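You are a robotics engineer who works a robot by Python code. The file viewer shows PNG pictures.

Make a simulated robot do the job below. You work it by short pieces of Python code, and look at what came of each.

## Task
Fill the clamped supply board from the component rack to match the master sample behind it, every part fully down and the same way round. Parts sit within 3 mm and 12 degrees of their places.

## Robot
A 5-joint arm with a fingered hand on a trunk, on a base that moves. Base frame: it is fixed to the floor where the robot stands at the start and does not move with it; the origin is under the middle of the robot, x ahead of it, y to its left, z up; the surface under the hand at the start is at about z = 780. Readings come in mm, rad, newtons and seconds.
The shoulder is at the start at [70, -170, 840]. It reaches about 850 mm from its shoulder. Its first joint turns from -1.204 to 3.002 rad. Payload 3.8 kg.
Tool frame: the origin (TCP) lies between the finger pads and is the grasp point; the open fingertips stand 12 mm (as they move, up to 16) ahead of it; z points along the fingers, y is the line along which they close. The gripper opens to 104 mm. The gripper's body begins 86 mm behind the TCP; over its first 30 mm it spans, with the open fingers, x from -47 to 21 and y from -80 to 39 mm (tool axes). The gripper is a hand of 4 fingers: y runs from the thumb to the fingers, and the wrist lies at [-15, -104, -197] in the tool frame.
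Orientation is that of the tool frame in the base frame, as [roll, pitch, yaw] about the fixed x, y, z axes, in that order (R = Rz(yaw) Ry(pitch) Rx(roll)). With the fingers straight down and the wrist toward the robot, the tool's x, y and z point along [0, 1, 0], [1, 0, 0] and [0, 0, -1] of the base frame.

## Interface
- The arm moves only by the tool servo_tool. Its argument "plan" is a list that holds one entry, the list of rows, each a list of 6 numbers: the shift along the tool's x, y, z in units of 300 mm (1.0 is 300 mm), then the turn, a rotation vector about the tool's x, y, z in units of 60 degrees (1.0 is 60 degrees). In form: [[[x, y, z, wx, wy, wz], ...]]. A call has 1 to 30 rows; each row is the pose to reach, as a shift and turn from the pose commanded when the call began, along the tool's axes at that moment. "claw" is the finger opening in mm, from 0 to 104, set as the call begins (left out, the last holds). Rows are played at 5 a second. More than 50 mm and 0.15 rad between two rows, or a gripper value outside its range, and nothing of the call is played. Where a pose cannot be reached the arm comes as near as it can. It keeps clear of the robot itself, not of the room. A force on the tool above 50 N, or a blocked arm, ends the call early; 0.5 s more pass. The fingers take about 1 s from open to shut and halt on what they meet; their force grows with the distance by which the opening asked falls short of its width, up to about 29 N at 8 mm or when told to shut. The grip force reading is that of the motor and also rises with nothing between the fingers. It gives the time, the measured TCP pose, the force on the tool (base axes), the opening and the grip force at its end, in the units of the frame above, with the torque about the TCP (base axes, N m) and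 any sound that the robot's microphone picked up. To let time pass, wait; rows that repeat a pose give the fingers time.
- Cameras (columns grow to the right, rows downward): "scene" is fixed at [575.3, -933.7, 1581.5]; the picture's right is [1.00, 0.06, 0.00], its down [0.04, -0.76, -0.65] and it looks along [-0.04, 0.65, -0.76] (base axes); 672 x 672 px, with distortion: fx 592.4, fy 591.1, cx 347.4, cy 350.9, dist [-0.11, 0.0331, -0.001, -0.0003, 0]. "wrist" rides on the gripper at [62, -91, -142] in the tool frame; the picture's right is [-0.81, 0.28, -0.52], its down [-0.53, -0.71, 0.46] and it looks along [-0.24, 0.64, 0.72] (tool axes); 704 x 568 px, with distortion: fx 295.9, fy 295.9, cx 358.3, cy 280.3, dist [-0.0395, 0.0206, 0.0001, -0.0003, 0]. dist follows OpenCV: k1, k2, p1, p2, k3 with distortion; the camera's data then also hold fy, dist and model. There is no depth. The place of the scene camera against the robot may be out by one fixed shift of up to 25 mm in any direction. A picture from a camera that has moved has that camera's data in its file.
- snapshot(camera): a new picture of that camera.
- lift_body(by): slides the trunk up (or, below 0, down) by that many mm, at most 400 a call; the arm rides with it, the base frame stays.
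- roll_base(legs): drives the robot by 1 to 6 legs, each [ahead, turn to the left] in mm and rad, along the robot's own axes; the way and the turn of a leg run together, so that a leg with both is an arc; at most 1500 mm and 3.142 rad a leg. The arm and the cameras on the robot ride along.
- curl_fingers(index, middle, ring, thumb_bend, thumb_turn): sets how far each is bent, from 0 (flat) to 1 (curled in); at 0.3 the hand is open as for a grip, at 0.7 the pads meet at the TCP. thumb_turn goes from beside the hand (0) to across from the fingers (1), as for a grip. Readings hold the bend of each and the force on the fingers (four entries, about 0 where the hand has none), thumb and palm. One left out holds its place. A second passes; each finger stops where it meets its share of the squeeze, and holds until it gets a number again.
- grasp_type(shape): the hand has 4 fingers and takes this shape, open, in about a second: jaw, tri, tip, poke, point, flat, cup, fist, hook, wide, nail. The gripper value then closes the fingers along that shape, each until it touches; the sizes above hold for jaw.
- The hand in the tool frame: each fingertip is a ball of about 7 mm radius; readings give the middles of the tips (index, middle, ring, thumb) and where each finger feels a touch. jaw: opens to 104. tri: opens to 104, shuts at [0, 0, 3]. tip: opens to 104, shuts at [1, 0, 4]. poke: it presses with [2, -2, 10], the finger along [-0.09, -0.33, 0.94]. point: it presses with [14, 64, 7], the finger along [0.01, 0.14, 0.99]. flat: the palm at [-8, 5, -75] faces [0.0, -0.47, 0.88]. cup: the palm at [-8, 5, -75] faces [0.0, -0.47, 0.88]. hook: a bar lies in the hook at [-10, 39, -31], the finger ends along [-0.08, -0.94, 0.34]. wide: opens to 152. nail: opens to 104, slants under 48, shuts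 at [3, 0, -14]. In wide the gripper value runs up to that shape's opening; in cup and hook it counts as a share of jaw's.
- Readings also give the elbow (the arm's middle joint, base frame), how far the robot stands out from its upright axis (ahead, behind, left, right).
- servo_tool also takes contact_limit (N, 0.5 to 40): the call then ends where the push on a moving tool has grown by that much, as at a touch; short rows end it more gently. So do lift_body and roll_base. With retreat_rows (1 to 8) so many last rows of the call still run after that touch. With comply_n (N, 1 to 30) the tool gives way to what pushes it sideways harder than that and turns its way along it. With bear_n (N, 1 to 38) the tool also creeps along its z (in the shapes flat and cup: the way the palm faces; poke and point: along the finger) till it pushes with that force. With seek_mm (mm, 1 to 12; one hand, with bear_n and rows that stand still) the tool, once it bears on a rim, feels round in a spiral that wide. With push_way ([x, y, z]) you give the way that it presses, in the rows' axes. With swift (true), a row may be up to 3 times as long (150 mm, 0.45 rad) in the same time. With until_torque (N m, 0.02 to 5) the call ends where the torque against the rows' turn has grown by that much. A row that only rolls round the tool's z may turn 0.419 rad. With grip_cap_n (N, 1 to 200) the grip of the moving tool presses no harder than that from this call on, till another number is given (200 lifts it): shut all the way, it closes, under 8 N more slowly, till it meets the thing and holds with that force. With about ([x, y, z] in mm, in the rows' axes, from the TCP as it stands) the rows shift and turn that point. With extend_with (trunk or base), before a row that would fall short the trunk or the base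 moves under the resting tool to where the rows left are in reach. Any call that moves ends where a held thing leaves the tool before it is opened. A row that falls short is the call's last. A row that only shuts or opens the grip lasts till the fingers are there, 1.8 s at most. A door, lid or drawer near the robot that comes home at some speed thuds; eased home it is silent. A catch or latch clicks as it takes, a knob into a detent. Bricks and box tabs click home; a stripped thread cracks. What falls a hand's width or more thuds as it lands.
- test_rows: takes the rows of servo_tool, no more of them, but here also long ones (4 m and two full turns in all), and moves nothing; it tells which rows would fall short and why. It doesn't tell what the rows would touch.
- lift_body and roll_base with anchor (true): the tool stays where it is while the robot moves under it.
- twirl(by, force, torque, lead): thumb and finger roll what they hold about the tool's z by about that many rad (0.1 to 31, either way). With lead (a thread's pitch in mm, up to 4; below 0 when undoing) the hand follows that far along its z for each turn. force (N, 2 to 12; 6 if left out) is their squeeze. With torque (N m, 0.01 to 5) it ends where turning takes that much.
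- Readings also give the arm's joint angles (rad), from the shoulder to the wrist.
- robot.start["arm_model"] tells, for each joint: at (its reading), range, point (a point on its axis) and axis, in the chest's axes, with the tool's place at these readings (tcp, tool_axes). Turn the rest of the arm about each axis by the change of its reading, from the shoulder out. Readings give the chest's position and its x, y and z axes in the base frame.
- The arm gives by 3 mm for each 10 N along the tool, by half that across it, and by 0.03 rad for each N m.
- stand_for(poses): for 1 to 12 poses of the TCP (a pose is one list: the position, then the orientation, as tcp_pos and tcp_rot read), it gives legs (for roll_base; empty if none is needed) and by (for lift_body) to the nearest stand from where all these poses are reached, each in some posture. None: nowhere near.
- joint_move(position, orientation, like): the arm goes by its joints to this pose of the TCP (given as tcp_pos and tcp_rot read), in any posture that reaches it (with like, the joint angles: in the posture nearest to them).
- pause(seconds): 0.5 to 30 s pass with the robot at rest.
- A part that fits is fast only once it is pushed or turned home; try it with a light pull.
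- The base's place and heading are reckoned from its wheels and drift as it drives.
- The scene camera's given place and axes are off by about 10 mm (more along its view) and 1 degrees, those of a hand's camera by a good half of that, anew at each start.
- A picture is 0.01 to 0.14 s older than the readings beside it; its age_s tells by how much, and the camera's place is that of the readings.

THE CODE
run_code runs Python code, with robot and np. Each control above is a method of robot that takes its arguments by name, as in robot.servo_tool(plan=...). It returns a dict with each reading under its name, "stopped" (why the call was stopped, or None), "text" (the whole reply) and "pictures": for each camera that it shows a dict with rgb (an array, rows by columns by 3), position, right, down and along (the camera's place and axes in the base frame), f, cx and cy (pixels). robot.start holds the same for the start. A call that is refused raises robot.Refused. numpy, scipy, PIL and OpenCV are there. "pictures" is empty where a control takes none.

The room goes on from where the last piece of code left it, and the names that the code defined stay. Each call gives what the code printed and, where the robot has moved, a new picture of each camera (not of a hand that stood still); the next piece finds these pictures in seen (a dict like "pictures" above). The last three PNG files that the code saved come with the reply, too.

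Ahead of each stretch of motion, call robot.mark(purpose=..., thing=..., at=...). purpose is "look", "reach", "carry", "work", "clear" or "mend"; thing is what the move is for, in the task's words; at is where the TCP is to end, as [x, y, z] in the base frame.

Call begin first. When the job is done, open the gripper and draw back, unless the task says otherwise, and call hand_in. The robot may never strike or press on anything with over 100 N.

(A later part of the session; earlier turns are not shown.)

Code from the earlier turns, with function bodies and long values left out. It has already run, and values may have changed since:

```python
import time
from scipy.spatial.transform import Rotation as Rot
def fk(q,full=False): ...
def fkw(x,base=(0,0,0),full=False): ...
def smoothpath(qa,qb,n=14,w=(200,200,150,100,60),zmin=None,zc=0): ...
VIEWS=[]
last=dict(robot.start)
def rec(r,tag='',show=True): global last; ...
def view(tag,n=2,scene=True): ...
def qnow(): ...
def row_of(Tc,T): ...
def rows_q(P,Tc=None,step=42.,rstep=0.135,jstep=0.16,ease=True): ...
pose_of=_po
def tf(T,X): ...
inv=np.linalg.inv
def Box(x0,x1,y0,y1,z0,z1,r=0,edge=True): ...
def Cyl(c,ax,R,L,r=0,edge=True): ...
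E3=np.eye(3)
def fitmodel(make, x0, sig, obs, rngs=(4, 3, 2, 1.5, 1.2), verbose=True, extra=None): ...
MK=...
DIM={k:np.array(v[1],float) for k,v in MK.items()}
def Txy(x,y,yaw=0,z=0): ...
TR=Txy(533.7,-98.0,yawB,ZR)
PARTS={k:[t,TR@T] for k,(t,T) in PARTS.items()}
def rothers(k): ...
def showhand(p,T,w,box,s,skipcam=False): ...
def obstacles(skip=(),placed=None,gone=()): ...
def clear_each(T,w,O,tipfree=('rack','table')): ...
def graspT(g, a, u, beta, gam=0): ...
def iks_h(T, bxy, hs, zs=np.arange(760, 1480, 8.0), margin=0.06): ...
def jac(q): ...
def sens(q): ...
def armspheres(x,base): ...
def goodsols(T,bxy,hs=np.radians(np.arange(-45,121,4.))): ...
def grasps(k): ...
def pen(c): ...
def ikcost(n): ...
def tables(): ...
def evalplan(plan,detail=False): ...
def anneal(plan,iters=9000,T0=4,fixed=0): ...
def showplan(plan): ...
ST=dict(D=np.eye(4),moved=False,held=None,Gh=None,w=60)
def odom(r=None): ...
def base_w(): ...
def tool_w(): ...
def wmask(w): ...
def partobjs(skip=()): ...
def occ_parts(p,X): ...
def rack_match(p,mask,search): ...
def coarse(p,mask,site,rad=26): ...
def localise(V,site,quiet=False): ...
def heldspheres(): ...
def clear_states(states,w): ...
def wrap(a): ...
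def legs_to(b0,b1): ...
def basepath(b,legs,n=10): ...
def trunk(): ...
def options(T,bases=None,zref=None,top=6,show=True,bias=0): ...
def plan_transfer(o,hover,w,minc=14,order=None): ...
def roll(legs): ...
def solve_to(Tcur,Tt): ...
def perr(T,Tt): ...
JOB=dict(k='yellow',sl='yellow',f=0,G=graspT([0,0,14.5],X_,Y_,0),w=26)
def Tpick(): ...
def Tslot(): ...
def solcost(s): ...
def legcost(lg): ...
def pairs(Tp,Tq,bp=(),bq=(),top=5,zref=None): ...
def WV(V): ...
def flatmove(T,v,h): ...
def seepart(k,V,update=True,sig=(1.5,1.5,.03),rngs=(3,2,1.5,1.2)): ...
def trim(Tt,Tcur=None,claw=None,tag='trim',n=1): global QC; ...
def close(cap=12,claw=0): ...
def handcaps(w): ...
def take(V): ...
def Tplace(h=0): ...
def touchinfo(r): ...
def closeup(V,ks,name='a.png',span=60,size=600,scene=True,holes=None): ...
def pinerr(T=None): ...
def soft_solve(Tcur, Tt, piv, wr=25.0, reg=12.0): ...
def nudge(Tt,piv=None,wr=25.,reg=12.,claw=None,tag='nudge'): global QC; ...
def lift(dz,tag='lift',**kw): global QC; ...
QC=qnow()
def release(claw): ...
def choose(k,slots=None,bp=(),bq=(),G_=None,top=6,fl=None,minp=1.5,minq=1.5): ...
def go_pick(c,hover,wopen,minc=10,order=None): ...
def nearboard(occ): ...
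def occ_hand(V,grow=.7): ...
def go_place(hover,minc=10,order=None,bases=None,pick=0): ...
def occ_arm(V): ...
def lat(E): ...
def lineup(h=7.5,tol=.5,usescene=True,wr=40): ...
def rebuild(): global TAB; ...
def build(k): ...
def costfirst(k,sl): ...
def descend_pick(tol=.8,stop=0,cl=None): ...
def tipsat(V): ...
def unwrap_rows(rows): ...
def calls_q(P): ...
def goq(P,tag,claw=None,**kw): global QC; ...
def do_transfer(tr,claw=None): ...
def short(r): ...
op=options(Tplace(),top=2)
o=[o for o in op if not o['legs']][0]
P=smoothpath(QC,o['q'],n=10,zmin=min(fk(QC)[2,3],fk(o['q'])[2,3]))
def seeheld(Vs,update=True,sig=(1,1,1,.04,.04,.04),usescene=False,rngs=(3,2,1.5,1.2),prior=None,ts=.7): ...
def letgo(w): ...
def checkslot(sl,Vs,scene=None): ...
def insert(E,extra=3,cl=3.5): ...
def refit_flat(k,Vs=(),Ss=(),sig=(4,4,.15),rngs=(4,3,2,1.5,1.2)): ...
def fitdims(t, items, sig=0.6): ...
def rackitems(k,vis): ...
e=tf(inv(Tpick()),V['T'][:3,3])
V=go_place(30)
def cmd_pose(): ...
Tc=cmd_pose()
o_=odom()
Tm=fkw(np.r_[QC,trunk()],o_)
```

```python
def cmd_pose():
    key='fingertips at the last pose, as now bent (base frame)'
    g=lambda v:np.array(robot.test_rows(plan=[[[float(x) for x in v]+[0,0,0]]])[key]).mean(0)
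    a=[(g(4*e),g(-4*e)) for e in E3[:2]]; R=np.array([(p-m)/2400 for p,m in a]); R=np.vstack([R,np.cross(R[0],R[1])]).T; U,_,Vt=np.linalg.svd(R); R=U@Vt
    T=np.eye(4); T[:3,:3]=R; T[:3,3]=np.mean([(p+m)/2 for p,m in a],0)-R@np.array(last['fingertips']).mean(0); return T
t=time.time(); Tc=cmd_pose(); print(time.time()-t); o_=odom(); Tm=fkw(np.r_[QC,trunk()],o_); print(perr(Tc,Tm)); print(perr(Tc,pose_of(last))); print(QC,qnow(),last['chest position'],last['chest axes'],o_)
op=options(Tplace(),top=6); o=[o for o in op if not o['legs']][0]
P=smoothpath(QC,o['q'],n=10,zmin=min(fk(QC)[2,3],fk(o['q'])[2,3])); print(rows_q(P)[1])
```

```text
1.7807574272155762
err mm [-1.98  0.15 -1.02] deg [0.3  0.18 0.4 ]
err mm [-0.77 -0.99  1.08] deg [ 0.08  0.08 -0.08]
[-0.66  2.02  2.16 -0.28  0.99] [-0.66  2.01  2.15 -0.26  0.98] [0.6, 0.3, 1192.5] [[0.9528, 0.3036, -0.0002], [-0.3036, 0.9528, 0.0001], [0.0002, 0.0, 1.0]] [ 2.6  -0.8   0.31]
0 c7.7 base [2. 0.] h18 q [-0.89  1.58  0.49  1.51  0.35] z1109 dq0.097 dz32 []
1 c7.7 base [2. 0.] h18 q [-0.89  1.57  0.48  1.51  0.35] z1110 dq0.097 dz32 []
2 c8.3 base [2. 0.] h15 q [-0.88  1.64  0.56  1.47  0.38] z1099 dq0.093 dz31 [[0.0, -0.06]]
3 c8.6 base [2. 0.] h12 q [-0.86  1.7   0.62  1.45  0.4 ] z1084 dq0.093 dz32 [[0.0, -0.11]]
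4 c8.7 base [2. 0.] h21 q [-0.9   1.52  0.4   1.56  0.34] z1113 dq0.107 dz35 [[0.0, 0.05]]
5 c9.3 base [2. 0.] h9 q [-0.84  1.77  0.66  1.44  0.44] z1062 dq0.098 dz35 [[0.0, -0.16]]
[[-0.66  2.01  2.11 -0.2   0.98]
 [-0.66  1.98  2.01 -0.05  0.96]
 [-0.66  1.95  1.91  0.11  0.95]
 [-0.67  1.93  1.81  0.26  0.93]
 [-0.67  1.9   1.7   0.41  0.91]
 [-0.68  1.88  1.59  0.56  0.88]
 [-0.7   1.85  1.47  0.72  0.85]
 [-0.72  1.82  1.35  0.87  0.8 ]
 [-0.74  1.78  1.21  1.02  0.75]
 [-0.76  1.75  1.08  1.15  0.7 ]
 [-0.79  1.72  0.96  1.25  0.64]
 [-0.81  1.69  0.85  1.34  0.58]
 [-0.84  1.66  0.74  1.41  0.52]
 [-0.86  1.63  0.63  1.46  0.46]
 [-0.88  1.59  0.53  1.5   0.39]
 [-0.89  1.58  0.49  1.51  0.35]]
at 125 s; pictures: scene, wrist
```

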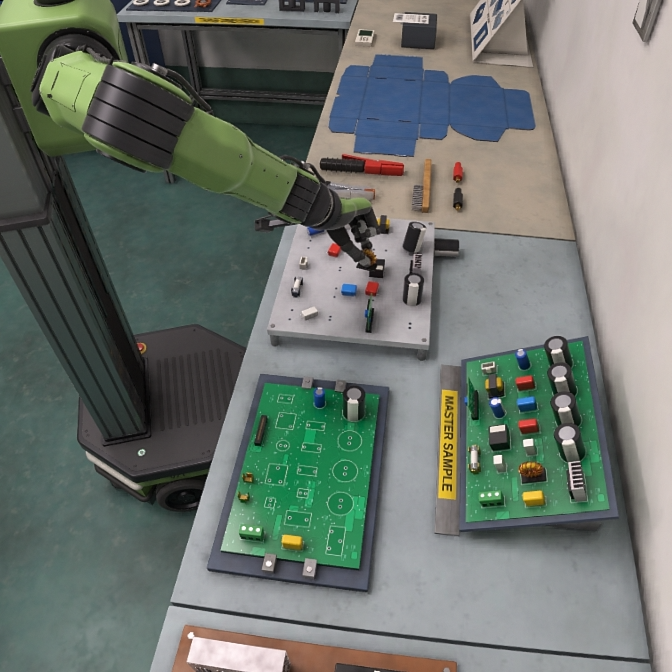

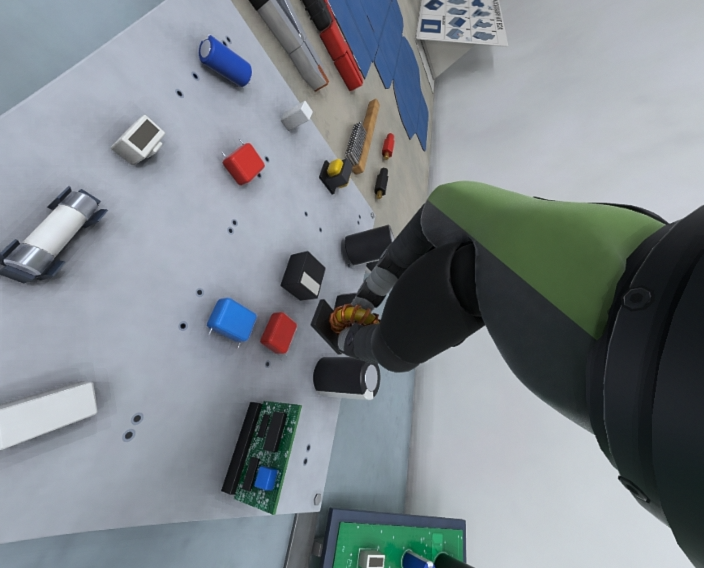

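```python
def chestT():
    B=np.eye(4); B[:3,:3]=Rot.from_matrix(np.array(last['chest axes']).T).as_matrix(); B[:3,3]=last['chest position']; return B
def goq(P,tag,claw=None,**kw):
    global QC
    if claw is not None: kw['claw']=claw
    _,Qr=rows_q(P); Tc=inv(chestT())@cmd_pose(); mk=lambda Tc,Q_:unwrap_rows([row_of(Tc,fk(q)) for q in Q_])
    R_=mk(Tc,Qr); N=len(Qr); parts=[Qr] if N<=30 and np.linalg.norm(R_[:,3:],axis=1).max()*np.radians(60)<3.0 else [Qr[:N//2],Qr[N//2:]]
    for Q_ in parts:
        rows=mk(Tc,Q_).tolist(); t_=robot.test_rows(plan=[rows])['text']
        if not t_.startswith('every'): print(t_); raise RuntimeError('rows short')
        r=rec(robot.servo_tool(plan=[rows],**kw),tag); QC=Q_[-1].copy(); Tc=fk(QC); kw.pop('claw',None)
        if r['stopped']: QC=qnow(); raise RuntimeError('stopped')
    if np.abs(qnow()-QC).max()>.025: print('   dq',(qnow()-QC).round(3).tolist())
    return r
print(clear_states([(np.r_[q,trunk()],base_w()) for q in rows_q(P)[1]],8))
goq(P,'arm'); V=view('hover slot toroid'); localise(V,'board'); print(last['fingertips'][0],last['fingertips'][3],last['finger forces']); seeheld([V],True,usescene=True,ts=50); pinerr(); closeup(V,['toroid'],span=60,holes=True)
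```

```text
(16.3, 'card', 3)
arm t=128 tcp=[471.8, -592.7, 906.3] F=[-0.5, -0.1, -0.6] w=7.6
view 50 hover slot toroid
loc: rack 1 board 202 med 0.09 px; shift [-1.5 -3.8 -0.2] rot [-0.05 -0.09 -0.28] tcp [ 475.4 -590.1  906.7]
[2.1, 10.1, 4.3] [2.0, -11.5, 2.4] [11.4, 0.0, 0.1, 0.0, 11.3, 0.0]
   n [84, 57] med px 0.21 inl 0.82
   in hand moved [ 0.06 -0.39  0.68] [-0.5  1.8  1.7] sd [0.07 0.17 0.19] [0.5 0.8 0.6] gap [1.84 0.23]
   pins off (slot frame) [[-3.43, 0.11, 83.69], [-3.45, -0.4, 82.98]] tilt/yaw [ 1.5  1.7 -1.2]
at 129 s; pictures: scene, wrist, a.png
```

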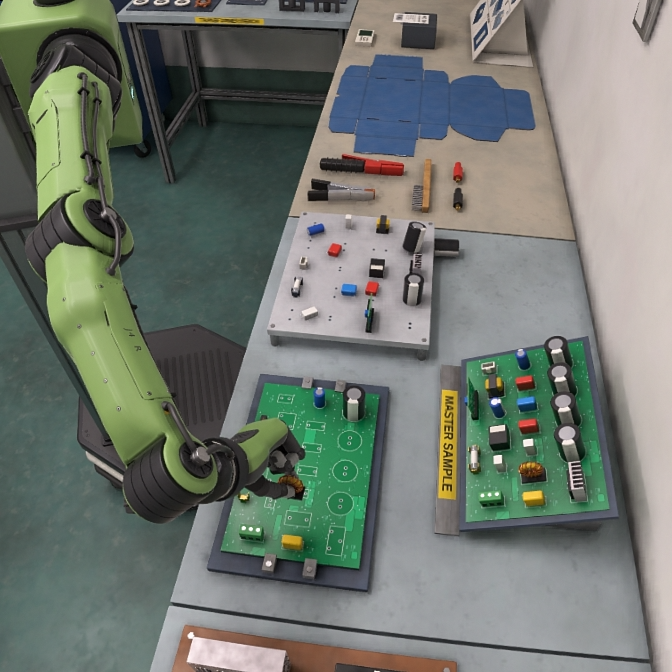

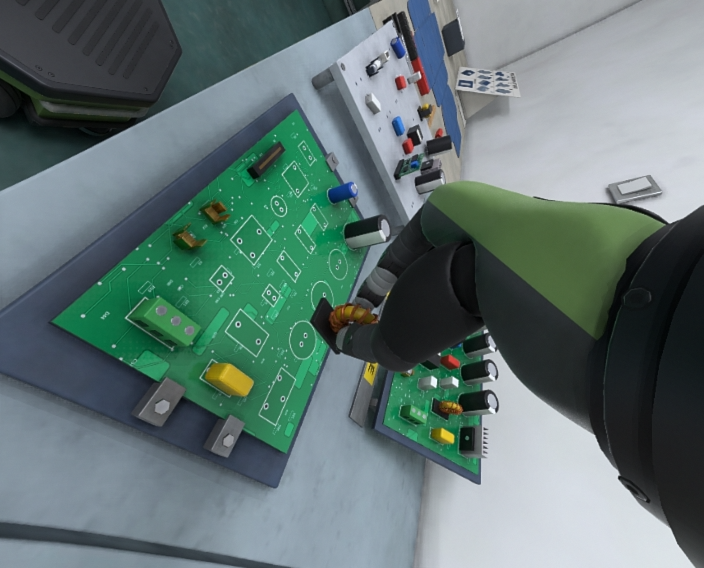

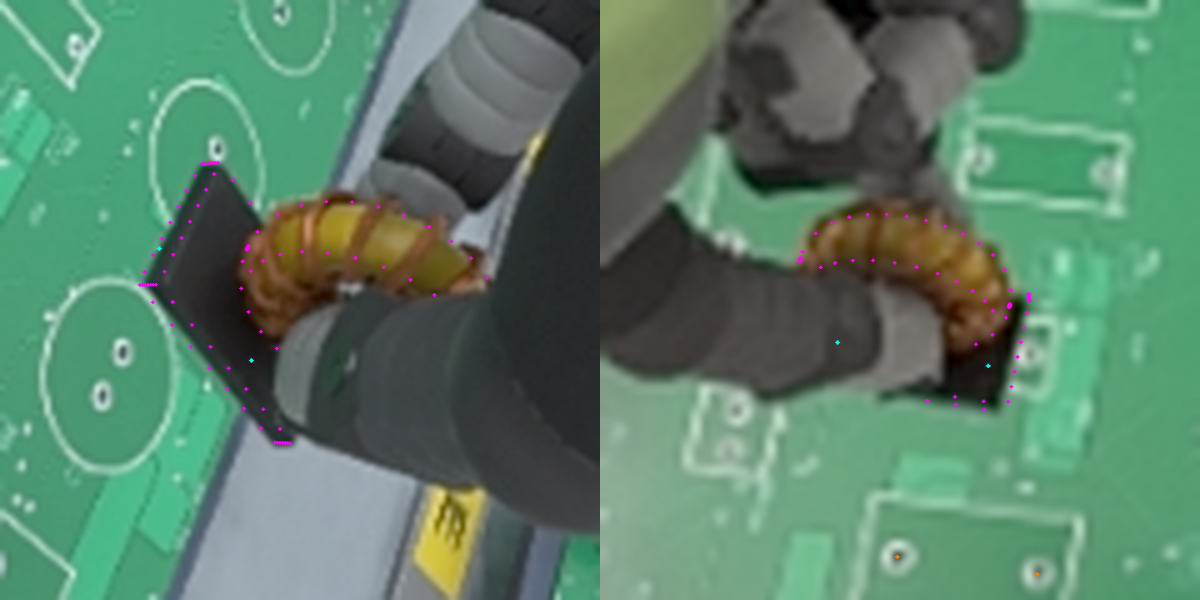

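```python
_mt=MK['toroid']; G50=ST['Gh'].copy()
MK['toroid']=(lambda d:[Box(-d[0],d[0],-d[1],d[1],0,d[2]),Cyl((0,0,d[3]),1,d[4],d[5],4.8,edge=False)],_mt[1])
for Vs in ([VIEWS[49]],[V],[VIEWS[49],V]):
    ST['Gh']=G50.copy(); seeheld(Vs,True,usescene=True,ts=50,sig=(.8,.8,.8,.025,.025,.025)); pinerr()
ST['Gh']=G50.copy(); seeheld([V],True,usescene=True,ts=50,sig=(.8,.8,.8,.025,.025,.025))
ST['Gh_b']=ST['Gh'].copy(); closeup(V,['toroid'],span=45,holes=True)
for i in(47,48): 
    T_=PARTS['toroid'][1]; PARTS['toroid'][1]=TR@Txy(35,65); seepart('toroid',VIEWS[i],False); PARTS['toroid'][1]=T_
```

```text
n [44, 35] med px 0.24 inl 0.92
   in hand moved [-0.35  0.35 -0.48] [ 0.4 -0.8 -1.9] sd [0.16 0.34 0.45] [0.9 0.8 0.7] gap [1.55 0.06]
   pins off (slot frame) [[-3.01, -0.4, 84.12], [-3.02, -0.31, 83.72]] tilt/yaw [0.2 1.  0.2]
   n [49, 16] med px 0.18 inl 0.91
   in hand moved [-0.1  -0.03 -0.53] [ 1.3  0.5 -0.1] sd [0.15 0.33 0.42] [1.  0.9 0.7] gap [1.89 0.23]
   pins off (slot frame) [[-3.8, -0.29, 84.34], [-3.83, -1.02, 83.44]] tilt/yaw [ 0.3  2.1 -1.7]
   n [45, 35, 50, 16] med px 0.27 inl 0.83
   in hand moved [-0.18  0.15 -0.51] [ 0.9  0.  -1.1] sd [0.13 0.28 0.37] [0.8 0.8 0.5] gap [1.74 0.38]
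   pins off (slot frame) [[-3.53, -0.45, 84.26], [-3.54, -0.75, 83.54]] tilt/yaw [ 0.1  1.7 -0.7]
   n [49, 16] med px 0.18 inl 0.91
   in hand moved [-0.1  -0.03 -0.53] [ 1.3  0.5 -0.1] sd [0.15 0.33 0.42] [1.  0.9 0.7] gap [1.89 0.23]
toroid seen off by [0.2  0.12] -0.2 deg sd [0.12 0.12]
toroid seen off by [0.32 0.23] -0.1 deg sd [0.14 0.14]
at 129 s; pictures: a.png
```

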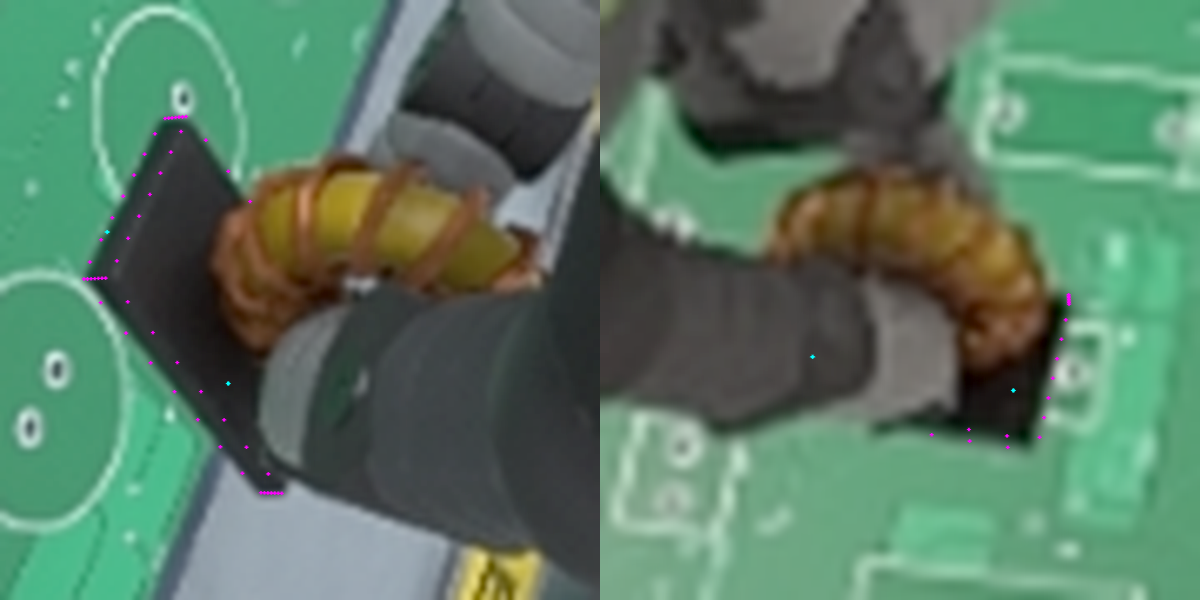

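```python
_sh=seeheld
def seeheld(Vs,update=True,sig=(1,1,1,.04,.04,.04),usescene=False,rngs=(3,2,1.5,1.2),prior=None,ts=None):
    return _sh(Vs,update,sig,usescene,rngs,prior,ts or JOB.get('ts',.8))
JOB['ts']=50
V,E=lineup()
if lat(E)<.8: V,E=insert(E)
closeup(V,['toroid'],span=55,holes=True)
```

```text
nudge dq [13.6, -2.7, -4.3, 9.1, -38.7] got [9.0, 1.0, 2.0, 2.0, -37.0] dz -79.7 F [0.5, -0.3, -0.7] 
down t=131 tcp=[476.6, -591.7, 830.0] F=[0.3, 0.4, 0.0] w=7.0
view 51 over toroid
loc: rack 0 board 144 med 0.11 px; shift [-0.3  1.1  0.4] rot [ 0.02 -0.02  0.  ] tcp [ 479.5 -588.6  830.5]
   n [49, 17] med px 0.19 inl 0.91
   in hand moved [ 0.06 -0.19 -0.03] [ 0.3 -0.1 -0.4] sd [0.12 0.21 0.24] [0.6 0.6 0.6] gap [2.1  0.03]
   pins off (slot frame) [[0.95, 0.4, 7.84], [0.95, 0.44, 7.63]] tilt/yaw [-0.8  0.5  0.1]
nudge dq [9.2, -7.6, -4.6, 5.5, -1.9] got [14.0, -12.0, -2.0, 2.0, -4.0] dz -0.5 F [-0.3, -1.1, -1.7] 
view 52 over toroid
   pins off (slot frame) [[0.04, -0.06, 6.54], [0.04, -0.23, 6.61]] tilt/yaw [-0.1 -0.2 -0.4]
insert t=132 tcp=[473.7, -594.3, 822.7] F=[-0.2, -0.6, 0.9] w=7.4 STOPPED: the force on the tool changed by as much as was asked; the commanded p
view 53 in toroid
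   pins off (slot frame) [[-0.1, -0.43, 0.34], [-0.1, -0.57, 0.43]] tilt/yaw [-0.1 -0.2 -0.3]
   n [22, 3] med px 0.13 inl 0.92
   in hand moved [-0.19 -0.01 -0.08] [-0.3  0.6 -0. ] sd [0.22 0.52 0.75] [1.4 1.4 0.9] gap [ 0.82 -0.6 ]
at 132 s; pictures: scene, wrist, a.png
```

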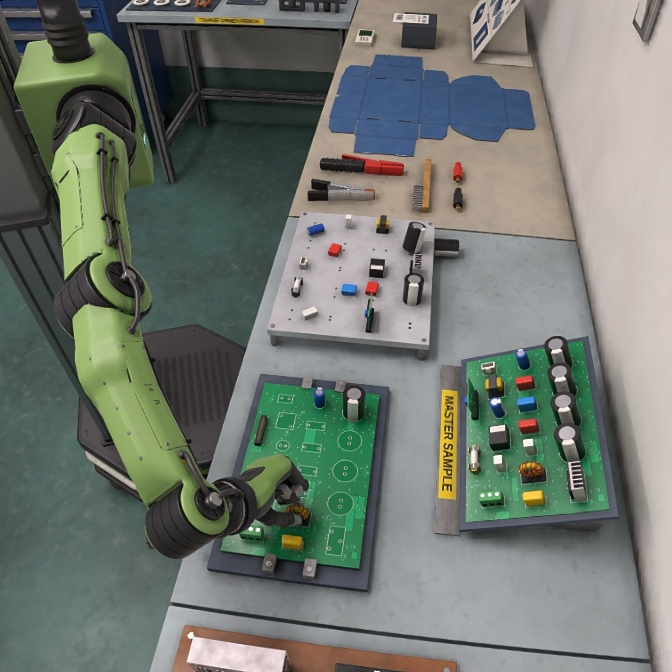

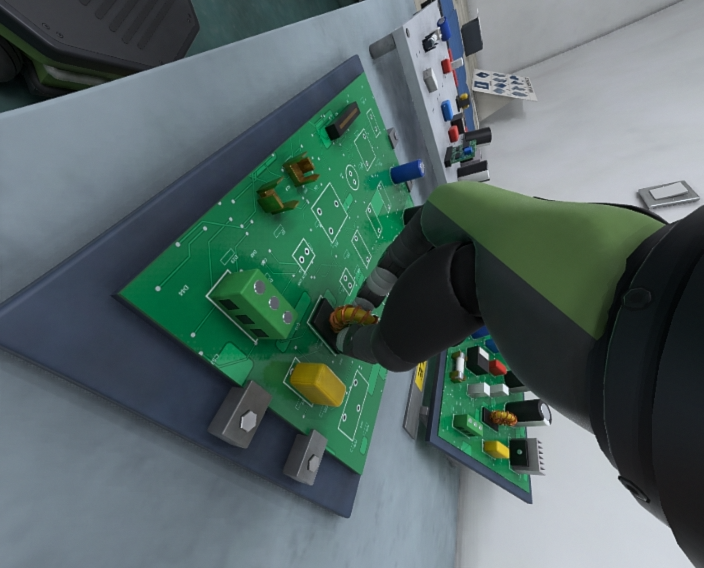

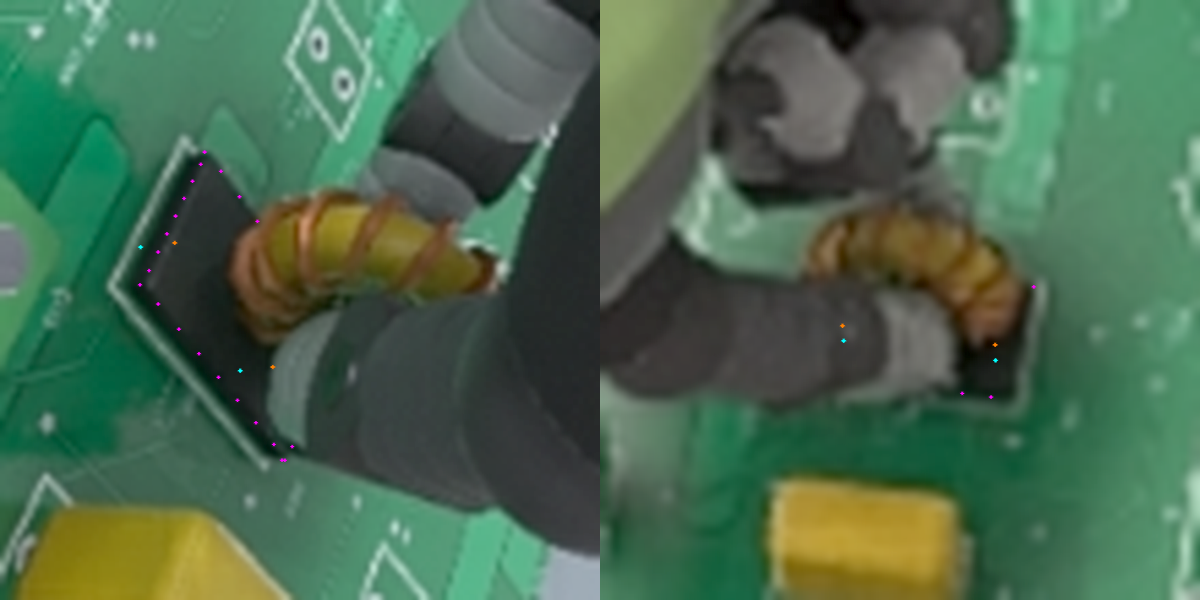

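```python
MK['toroid']=_mt
V=letgo(21); checkslot('term',[VIEWS[51],VIEWS[53]],[]); checkslot('yellow',[VIEWS[51],VIEWS[53]],[])
refit_flat('redA',[VIEWS[47],VIEWS[48]],[],rngs=(2,1.5,1.2))
ch=choose('redA',['red2'],top=4); ch2=choose('whiteL',['whiteC'],top=3,bp=[(-60,-170),(10,-220),(-30,-330)])
```

```text
open t=134 tcp=[473.9, -592.1, 821.9] F=[-0.5, -0.3, -0.3] w=20.2 EX {'mean force': [-0.29, -0.27, 0.62]}
view 54 released toroid
toroid vs master place: mm [ 0.4 -0.3  0.3] deg [-0.   0.7 -0.3] sd [0.2 0.2 0.1]
term vs master place: mm [0.  0.2 0. ] deg [-2.9 -0.3  0.6] sd [0.3 0.3 0.4]
yellow vs master place: mm [-0.6 -0.5  0.6] deg [ 0.1 -0.1 -0.7] sd [0.8 0.4 0.7]
redA moved [0.03 0.06] 0.6 deg sd [0.05 0.05]
0 c12.6 ('L', 1, 50) red2 f0 clr rack 9.2 / pcb 11.8 | [ 3. -0.] h36 [-0.85  1.91  1.63  0.9   1.85] z1138 -> [ 3. -0.] h6 [-0.19  1.04  1.93 -1.31  0.31] z1144
1 c12.8 ('L', 1, 55) red2 f0 clr rack 11.7 / pcb 10.9 | [ 3. -0.] h33 [-0.82  1.99  1.71  0.8   1.83] z1129 -> [ 3. -0.] h9 [-0.34  1.22  1.99 -1.37  0.49] z1123
2 c14.1 ('L', 1, 45) red2 f0 clr rack 5.2 / pcb 12.7 | [ 3. -0.] h39 [-0.88  1.84  1.56  1.    1.87] z1144 -> [ 3. -0.] h6 [-0.2   0.96  1.83 -1.18  0.32] z1193
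0 c18.5 ('L', 1, 50) whiteC f0 clr rack 9.2 / pcb 15.3 | [  10. -220.] h42 [-0.99  2.35  1.59  1.25  1.46] z1103 -> [  10. -220.] h33 [-0.82  1.27  2.21 -1.74  1.17] z1196
1 c18.6 ('L', 1, 55) whiteC f0 clr rack 11.3 / pcb 14.4 | [  10. -220.] h42 [-1.02  2.33  1.63  1.13  1.38] z1132 -> [  10. -220.] h42 [-1.01  1.27  2.13 -1.75  1.37] z1222
2 c19.2 ('L', 1, 50) whiteC f180 clr rack 9.2 / toroid 9.2 | [ -30. -330.] h57 [-0.93  2.18  1.43  1.34  1.62] z1082 -> [ -30. -330.] h21 [-1.04  2.14  1.2   1.65 -0.59] z1074
at 134 s; pictures: scene, wrist
```

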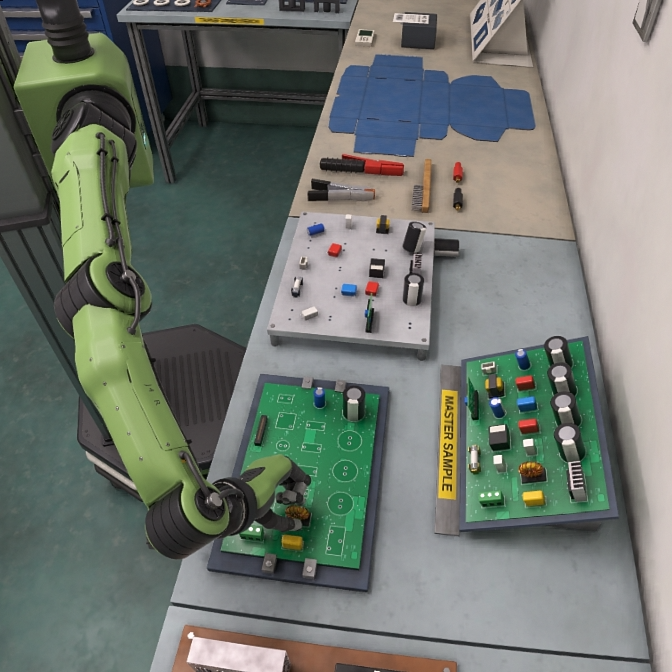

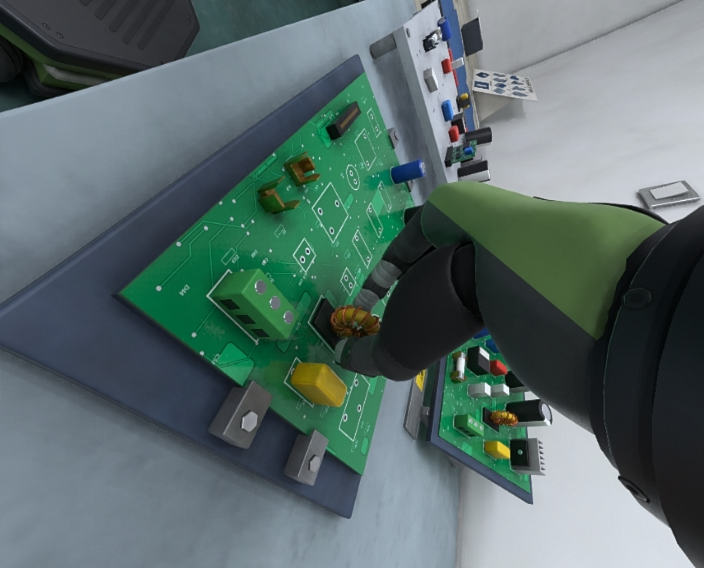

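```python
V=go_pick(ch[0],28,38); seepart('redA',V,False); print(last['fingertips'])
JOB['G']=graspT([0,2.8*np.sign((PARTS['redA'][1][:3,:3].T@E3[2])[1]),12.5],JOB['G'][:3,1],np.array([0,np.sign((PARTS['redA'][1][:3,:3].T@E3[2])[1]),0.]),50)
V=descend_pick(cl=3); seepart('redA',V,False); closeup(V,['redA'])
```

```text
transfer: trunk +63 to 1166, hover 28, order ab, clear (15.9, 'blue2', 17) rows 12 max tcp z 886
lift t=135 tcp=[474.3, -593.3, 883.7] F=[-0.1, 0.1, 0.8] w=20.2
arm t=138 tcp=[445.7, -199.8, 868.8] F=[0.7, 0.5, -0.1] w=37.0
roll t=140 tcp=[485.6, -55.8, 867.6] F=[0.2, 0.0, -0.4] w=37.0
view 55 hover redA
loc: rack 6 board 0 med 0.04 px; shift [-0.4  3.6  0.4] rot [-0.01 -0.    0.51] tcp [485.9 -48.5 868.7]
err mm [-3.96  2.09 31.28] deg [ 0.02 -0.1   0.16]
redA seen off by [ 0.23 -0.17] 0.3 deg sd [0.25 0.18]
[[-0.2, 25.5, 3.9], [-9.3, -4.2, -46.5], [-24.6, -7.4, -55.1], [0.0, -27.0, 2.9]]
nudge dq [2.4, 0.4, -13.9, 13.8, 5.1] got [3.0, 0.0, -14.0, 14.0, 3.0] dz -33.0 F [0.6, 0.4, -0.1] 
down t=143 tcp=[489.3, -57.3, 838.5] F=[0.1, -0.4, 2.0] w=37.0
view 56 at redA
loc: rack 6 board 0 med 0.09 px; shift [ 0.1  0.  -0.6] rot [ 0.    0.01 -0.09] tcp [489.6 -50.5 838.4]
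err mm [ 0.2  -0.    0.81] deg [-0.   -0.1   0.11]
   tips in part frame [[25.8, 3.0, 12.8], [-26.7, 3.9, 13.4]] above rack [9.  9.9] ff [0.0, 0.1, 0.0, 0.0, 1.3, 0.0]
redA seen off by [ 0.28 -0.11] 1.2 deg sd [0.09 0.15]
at 143 s; pictures: scene, wrist, a.png
```

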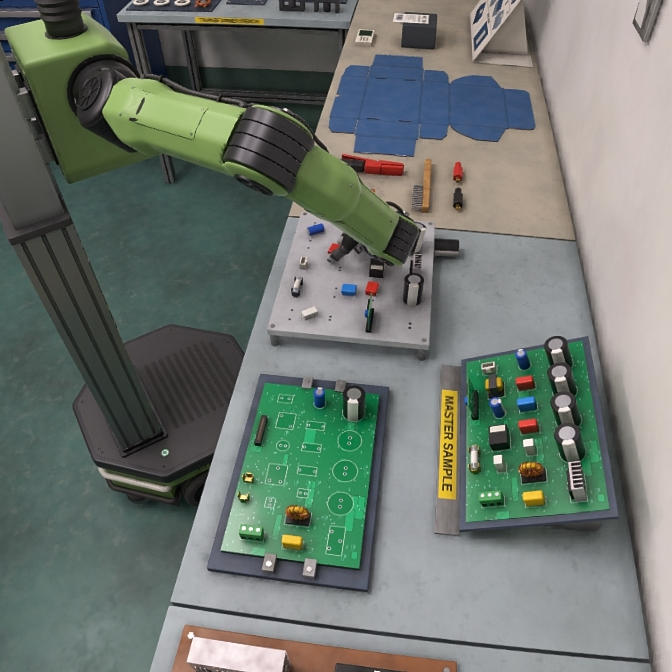

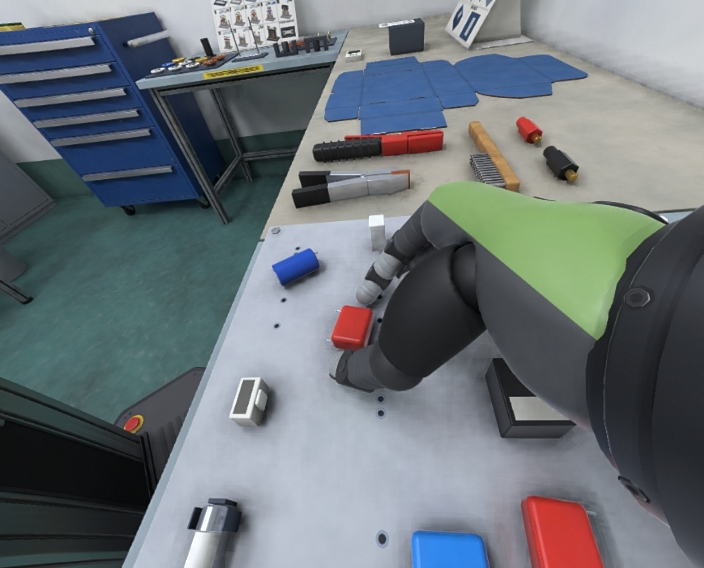

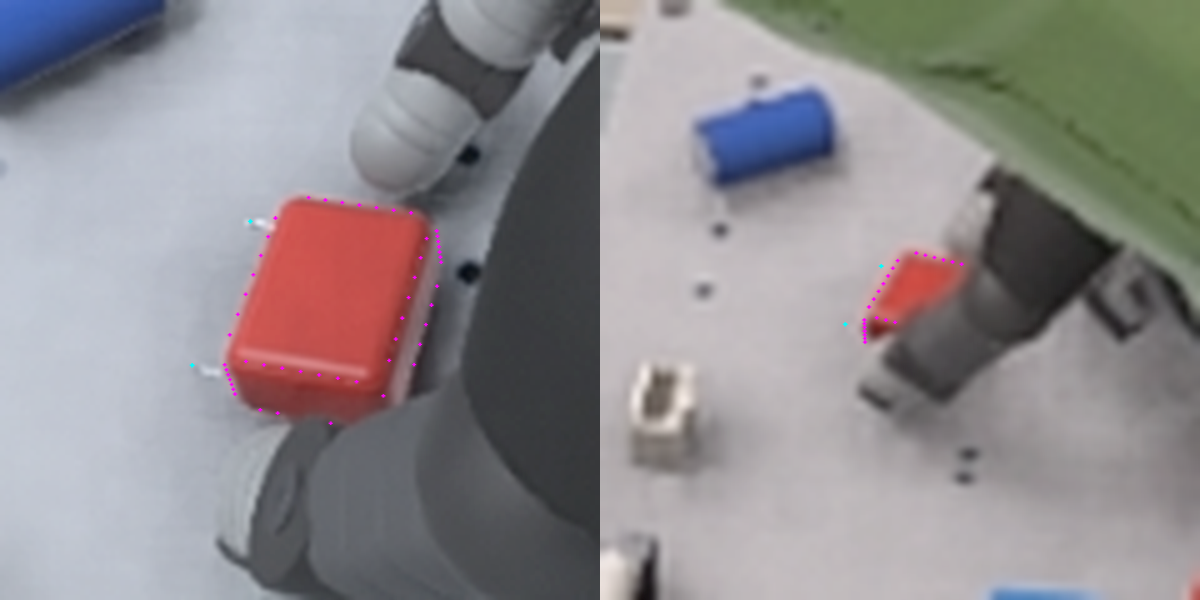

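```python
seepart('redA',V,True)
def grip(cap=12,sig=(1.5,1.5,1,.08,.08,.08)):
    close(cap); V=view('grip '+JOB['k']); localise(V,'rack',True); take(V); seeheld([V],True,sig=sig,usescene=True); tipsat(V); return V
V=grip(12); closeup(V,['redA'])
```

```text
redA seen off by [ 0.28 -0.11] 1.2 deg sd [0.09 0.15]
close t=144 tcp=[489.1, -57.5, 838.0] F=[0.6, -0.5, 0.9] w=24.0 EX {'mean force': [0.08, -0.21, 1.64]}
   tips [1.1, 16.3, 3.9] [0.5, -21.0, 3.1] ff [6.2, 0.1, 0.0, 0.0, 6.6, 0.0] bend [0.63, 0.94, 0.96, 0.59, 1.0]
view 57 grip redA
   n [33, 11] med px 0.16 inl 0.89
   in hand moved [-0.45 -2.24  0.42] [ 1.2  1.8 -1.4] sd [0.3  0.42 0.69] [2.  1.8 1.3] gap [0.91 1.2 ]
   tips in part frame [[18.6, 4.1, 12.2], [-18.7, 4.3, 11.3]] above rack [9.5 9.7] ff [6.2, 0.1, 0.0, 0.0, 6.6, 0.0]
at 144 s; pictures: scene, wrist, a.png
```

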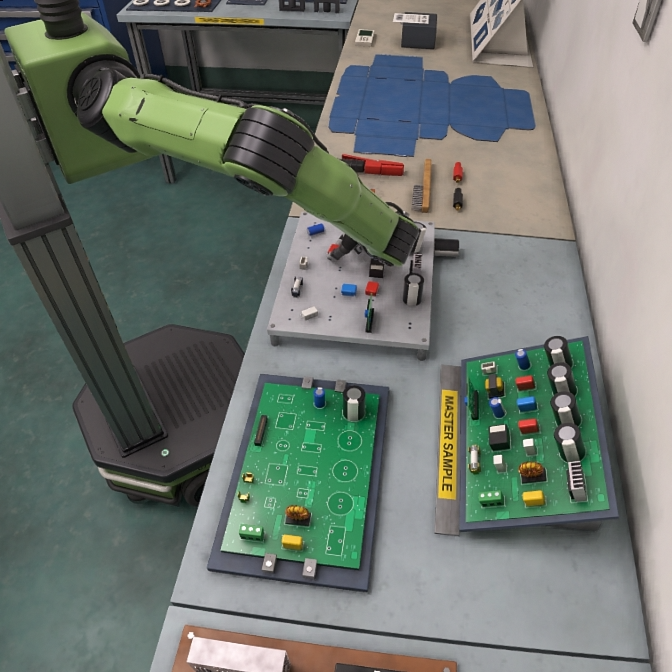

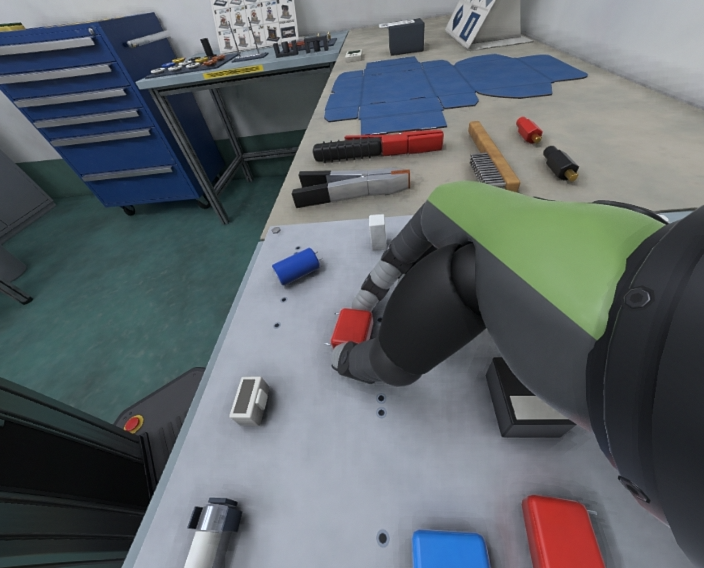

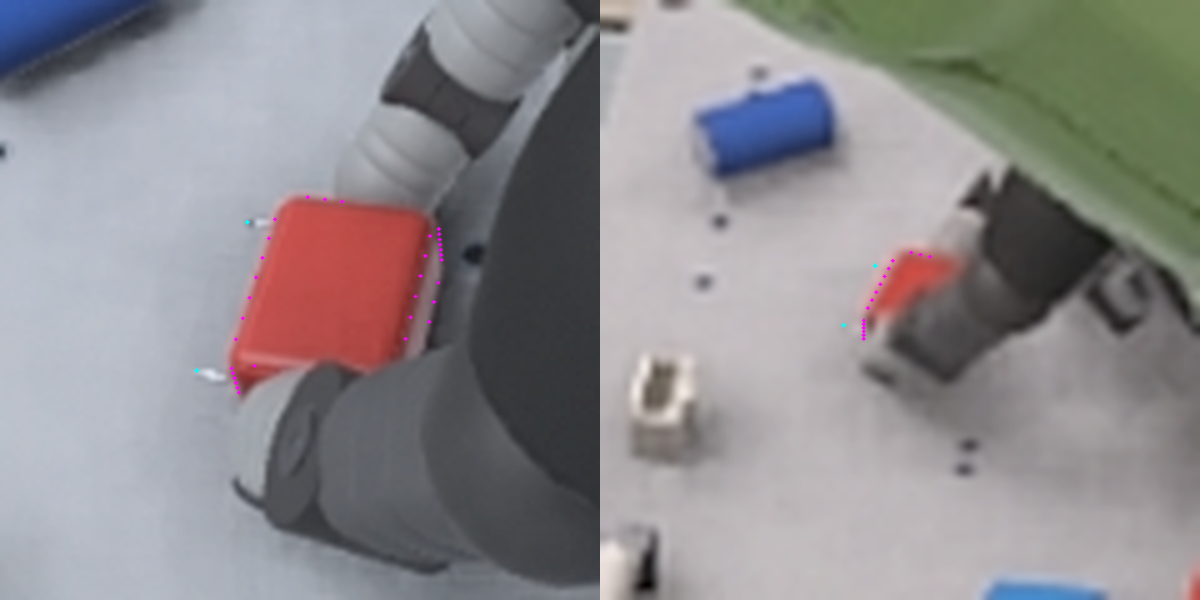

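```python
V=go_place(22); print(last['fingertips'][0],last['fingertips'][3],last['finger forces']); seeheld([V],True,usescene=True,sig=(1.5,1.5,1.5,.08,.08,.08)); pinerr(); closeup(V,['redA'],span=55,holes=True)
```

```text
0 c7.3 base [-2. -2.] h9 q [-0.35  1.22  1.97 -1.32  0.57] z1128 dq0.093 dz14 [[0.0, -0.47]]
1 c7.4 base [-2. -2.] h6 q [-0.18  1.11  2.   -1.36  0.35] z1107 dq0.073 dz16 [[0.0, -0.52]]
transfer: trunk +63 to 1200, hover 72, order ba, clear (13.5, 'bigB', 30) rows 17 max tcp z 901
lift t=145 tcp=[490.3, -59.4, 899.5] F=[0.0, -0.3, -0.1] w=22.7
roll t=147 tcp=[411.2, -272.2, 899.9] F=[0.0, -0.3, -0.2] w=22.7
arm t=151 tcp=[483.4, -510.2, 887.0] F=[-0.7, -0.1, 0.1] w=22.7
view 58 hover slot red2
loc: rack 0 board 181 med 0.11 px; shift [-4.8 -5.7 -0.1] rot [-0.08  0.03 -0.64] tcp [ 485.4 -509.3  886.9]
[0.1, 17.6, 3.2] [0.2, -19.9, 3.9] [5.0, 0.0, 0.1, 0.0, 5.0, 0.0]
   n [31, 31] med px 0.15 inl 0.92
   in hand moved [-0.19  0.61 -0.7 ] [ 2.  -0.8 -0.9] sd [0.16 0.27 0.24] [1.5 1.5 1.3] gap [1.54 0.57]
   pins off (slot frame) [[0.38, -1.01, 73.16], [0.36, -1.59, 72.43]] tilt/yaw [-1.   1.9 -1.5]
at 151 s; pictures: scene, wrist, a.png
```

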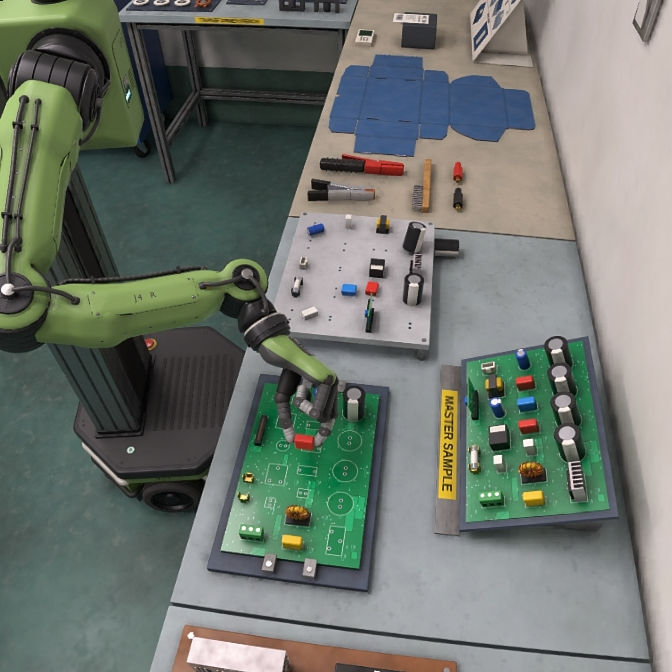

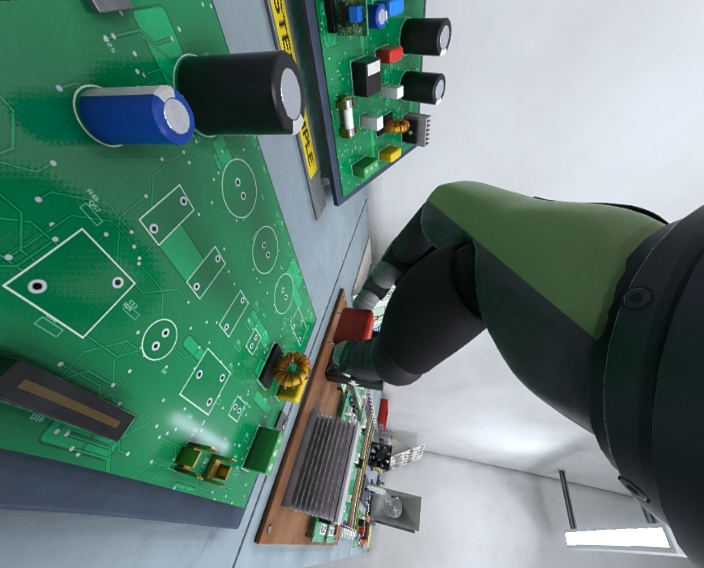

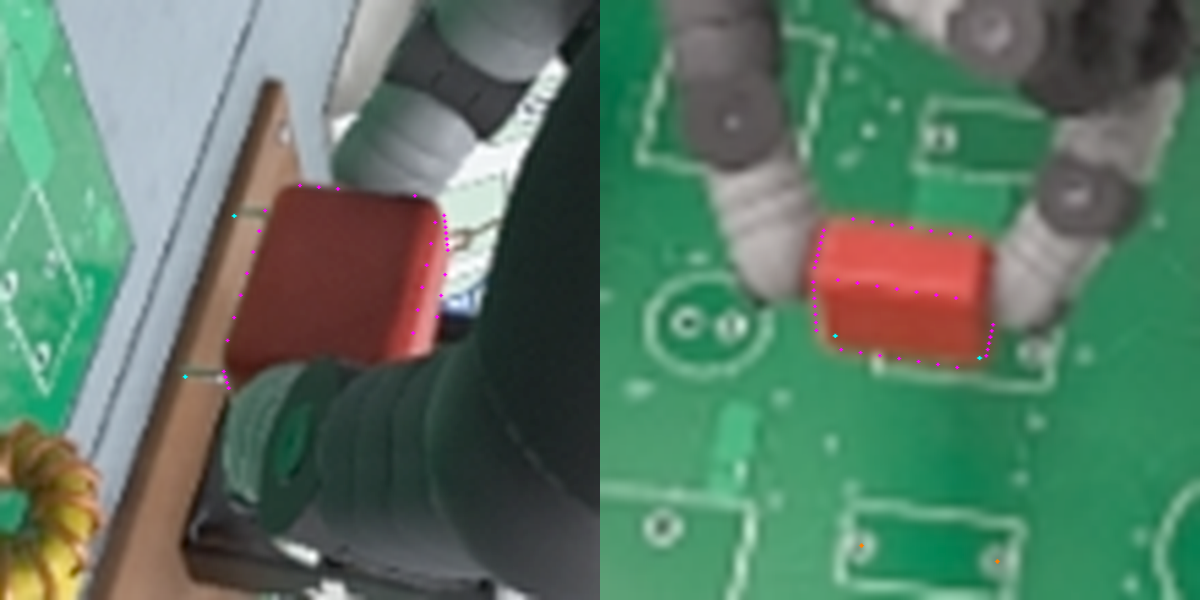

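```python
def descent_clear():
    w=max(0,last['gripper_width']); O=obstacles(skip=[JOB['k']]); res={}
    for h in(0,10,20,35,55):
        for k,v in clear_each(Tplace(h),w+8,O,tipfree=('pcb',)).items(): res[k]=min(res.get(k,99),v)
    print('   descent clearance',{k:round(float(v),1) for k,v in res.items() if v<12}); return min(res.values())
assert descent_clear()>2
V,E=lineup()
if lat(E)<.8: V,E=insert(E,cl=3)
closeup(V,['redA'],span=55,holes=True)
```

```text
descent clearance {'pcb': 9.3}
nudge dq [-29.4, 19.6, 1.0, 27.0, 46.8] got [-35.0, 26.0, 2.0, 28.0, 60.0] dz -61.2 F [-1.0, 0.0, -0.2] 
down t=153 tcp=[482.8, -509.9, 821.9] F=[-1.3, 0.2, -1.2] w=22.8
view 59 over red2
loc: rack 0 board 129 med 0.16 px; shift [0.6 0.4 0.4] rot [-0.02 -0.02 -0.01] tcp [ 485.1 -508.2  822.5]
   n [31, 32] med px 0.15 inl 0.97
   in hand moved [-0.08  0.08 -0.1 ] [-0.3  0.   0.6] sd [0.12 0.18 0.18] [0.6 0.7 0.6] gap [1.49 0.66]
   pins off (slot frame) [[0.55, 0.53, 8.44], [0.54, 0.13, 8.23]] tilt/yaw [ 0.3  0.5 -1. ]
nudge dq [-10.6, 9.7, 2.1, 5.3, 4.8] got [-12.0, 12.0, 2.0, 7.0, 9.0] dz -0.9 F [0.3, 0.9, 0.1] 
view 60 over red2
   pins off (slot frame) [[0.64, -0.34, 8.77], [0.64, -0.52, 8.5]] tilt/yaw [ 0.1  0.7 -0.4]
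nudge dq [-5.9, 4.9, 3.0, 0.2, 7.6] got [-5.0, 4.0, 4.0, 0.0, 7.0] dz -1.1 F [-0.1, -0.3, 0.3] 
view 61 over red2
   pins off (slot frame) [[-0.57, 0.37, 7.77], [-0.57, 0.18, 7.49]] tilt/yaw [ 0.2  0.7 -0.5]
nudge dq [-3.6, 7.0, 1.3, 1.3, 6.2] got [-4.0, 5.0, 0.0, -2.0, 5.0] dz -1.5 F [0.4, 0.3, 0.5] 
view 62 over red2
   pins off (slot frame) [[-0.52, -0.03, 9.06], [-0.52, -0.22, 8.82]] tilt/yaw [ 0.1  0.6 -0.5]
insert t=156 tcp=[481.8, -508.9, 814.6] F=[0.7, -0.8, 1.4] w=20.9 STOPPED: the force on the tool changed by as much as was asked; the commanded p
view 63 in red2
   pins off (slot frame) [[-0.27, 0.6, 0.23], [-0.27, 0.39, 0.02]] tilt/yaw [-0.1  0.5 -0.5]
   n [15, 22] med px 0.18 inl 0.84
   in hand moved [0.1  0.07 0.17] [ 0.1 -0.4 -0.8] sd [0.27 0.27 0.33] [1.6 1.7 1.7] gap [1.39 1.03]
at 156 s; pictures: scene, wrist, a.png
```

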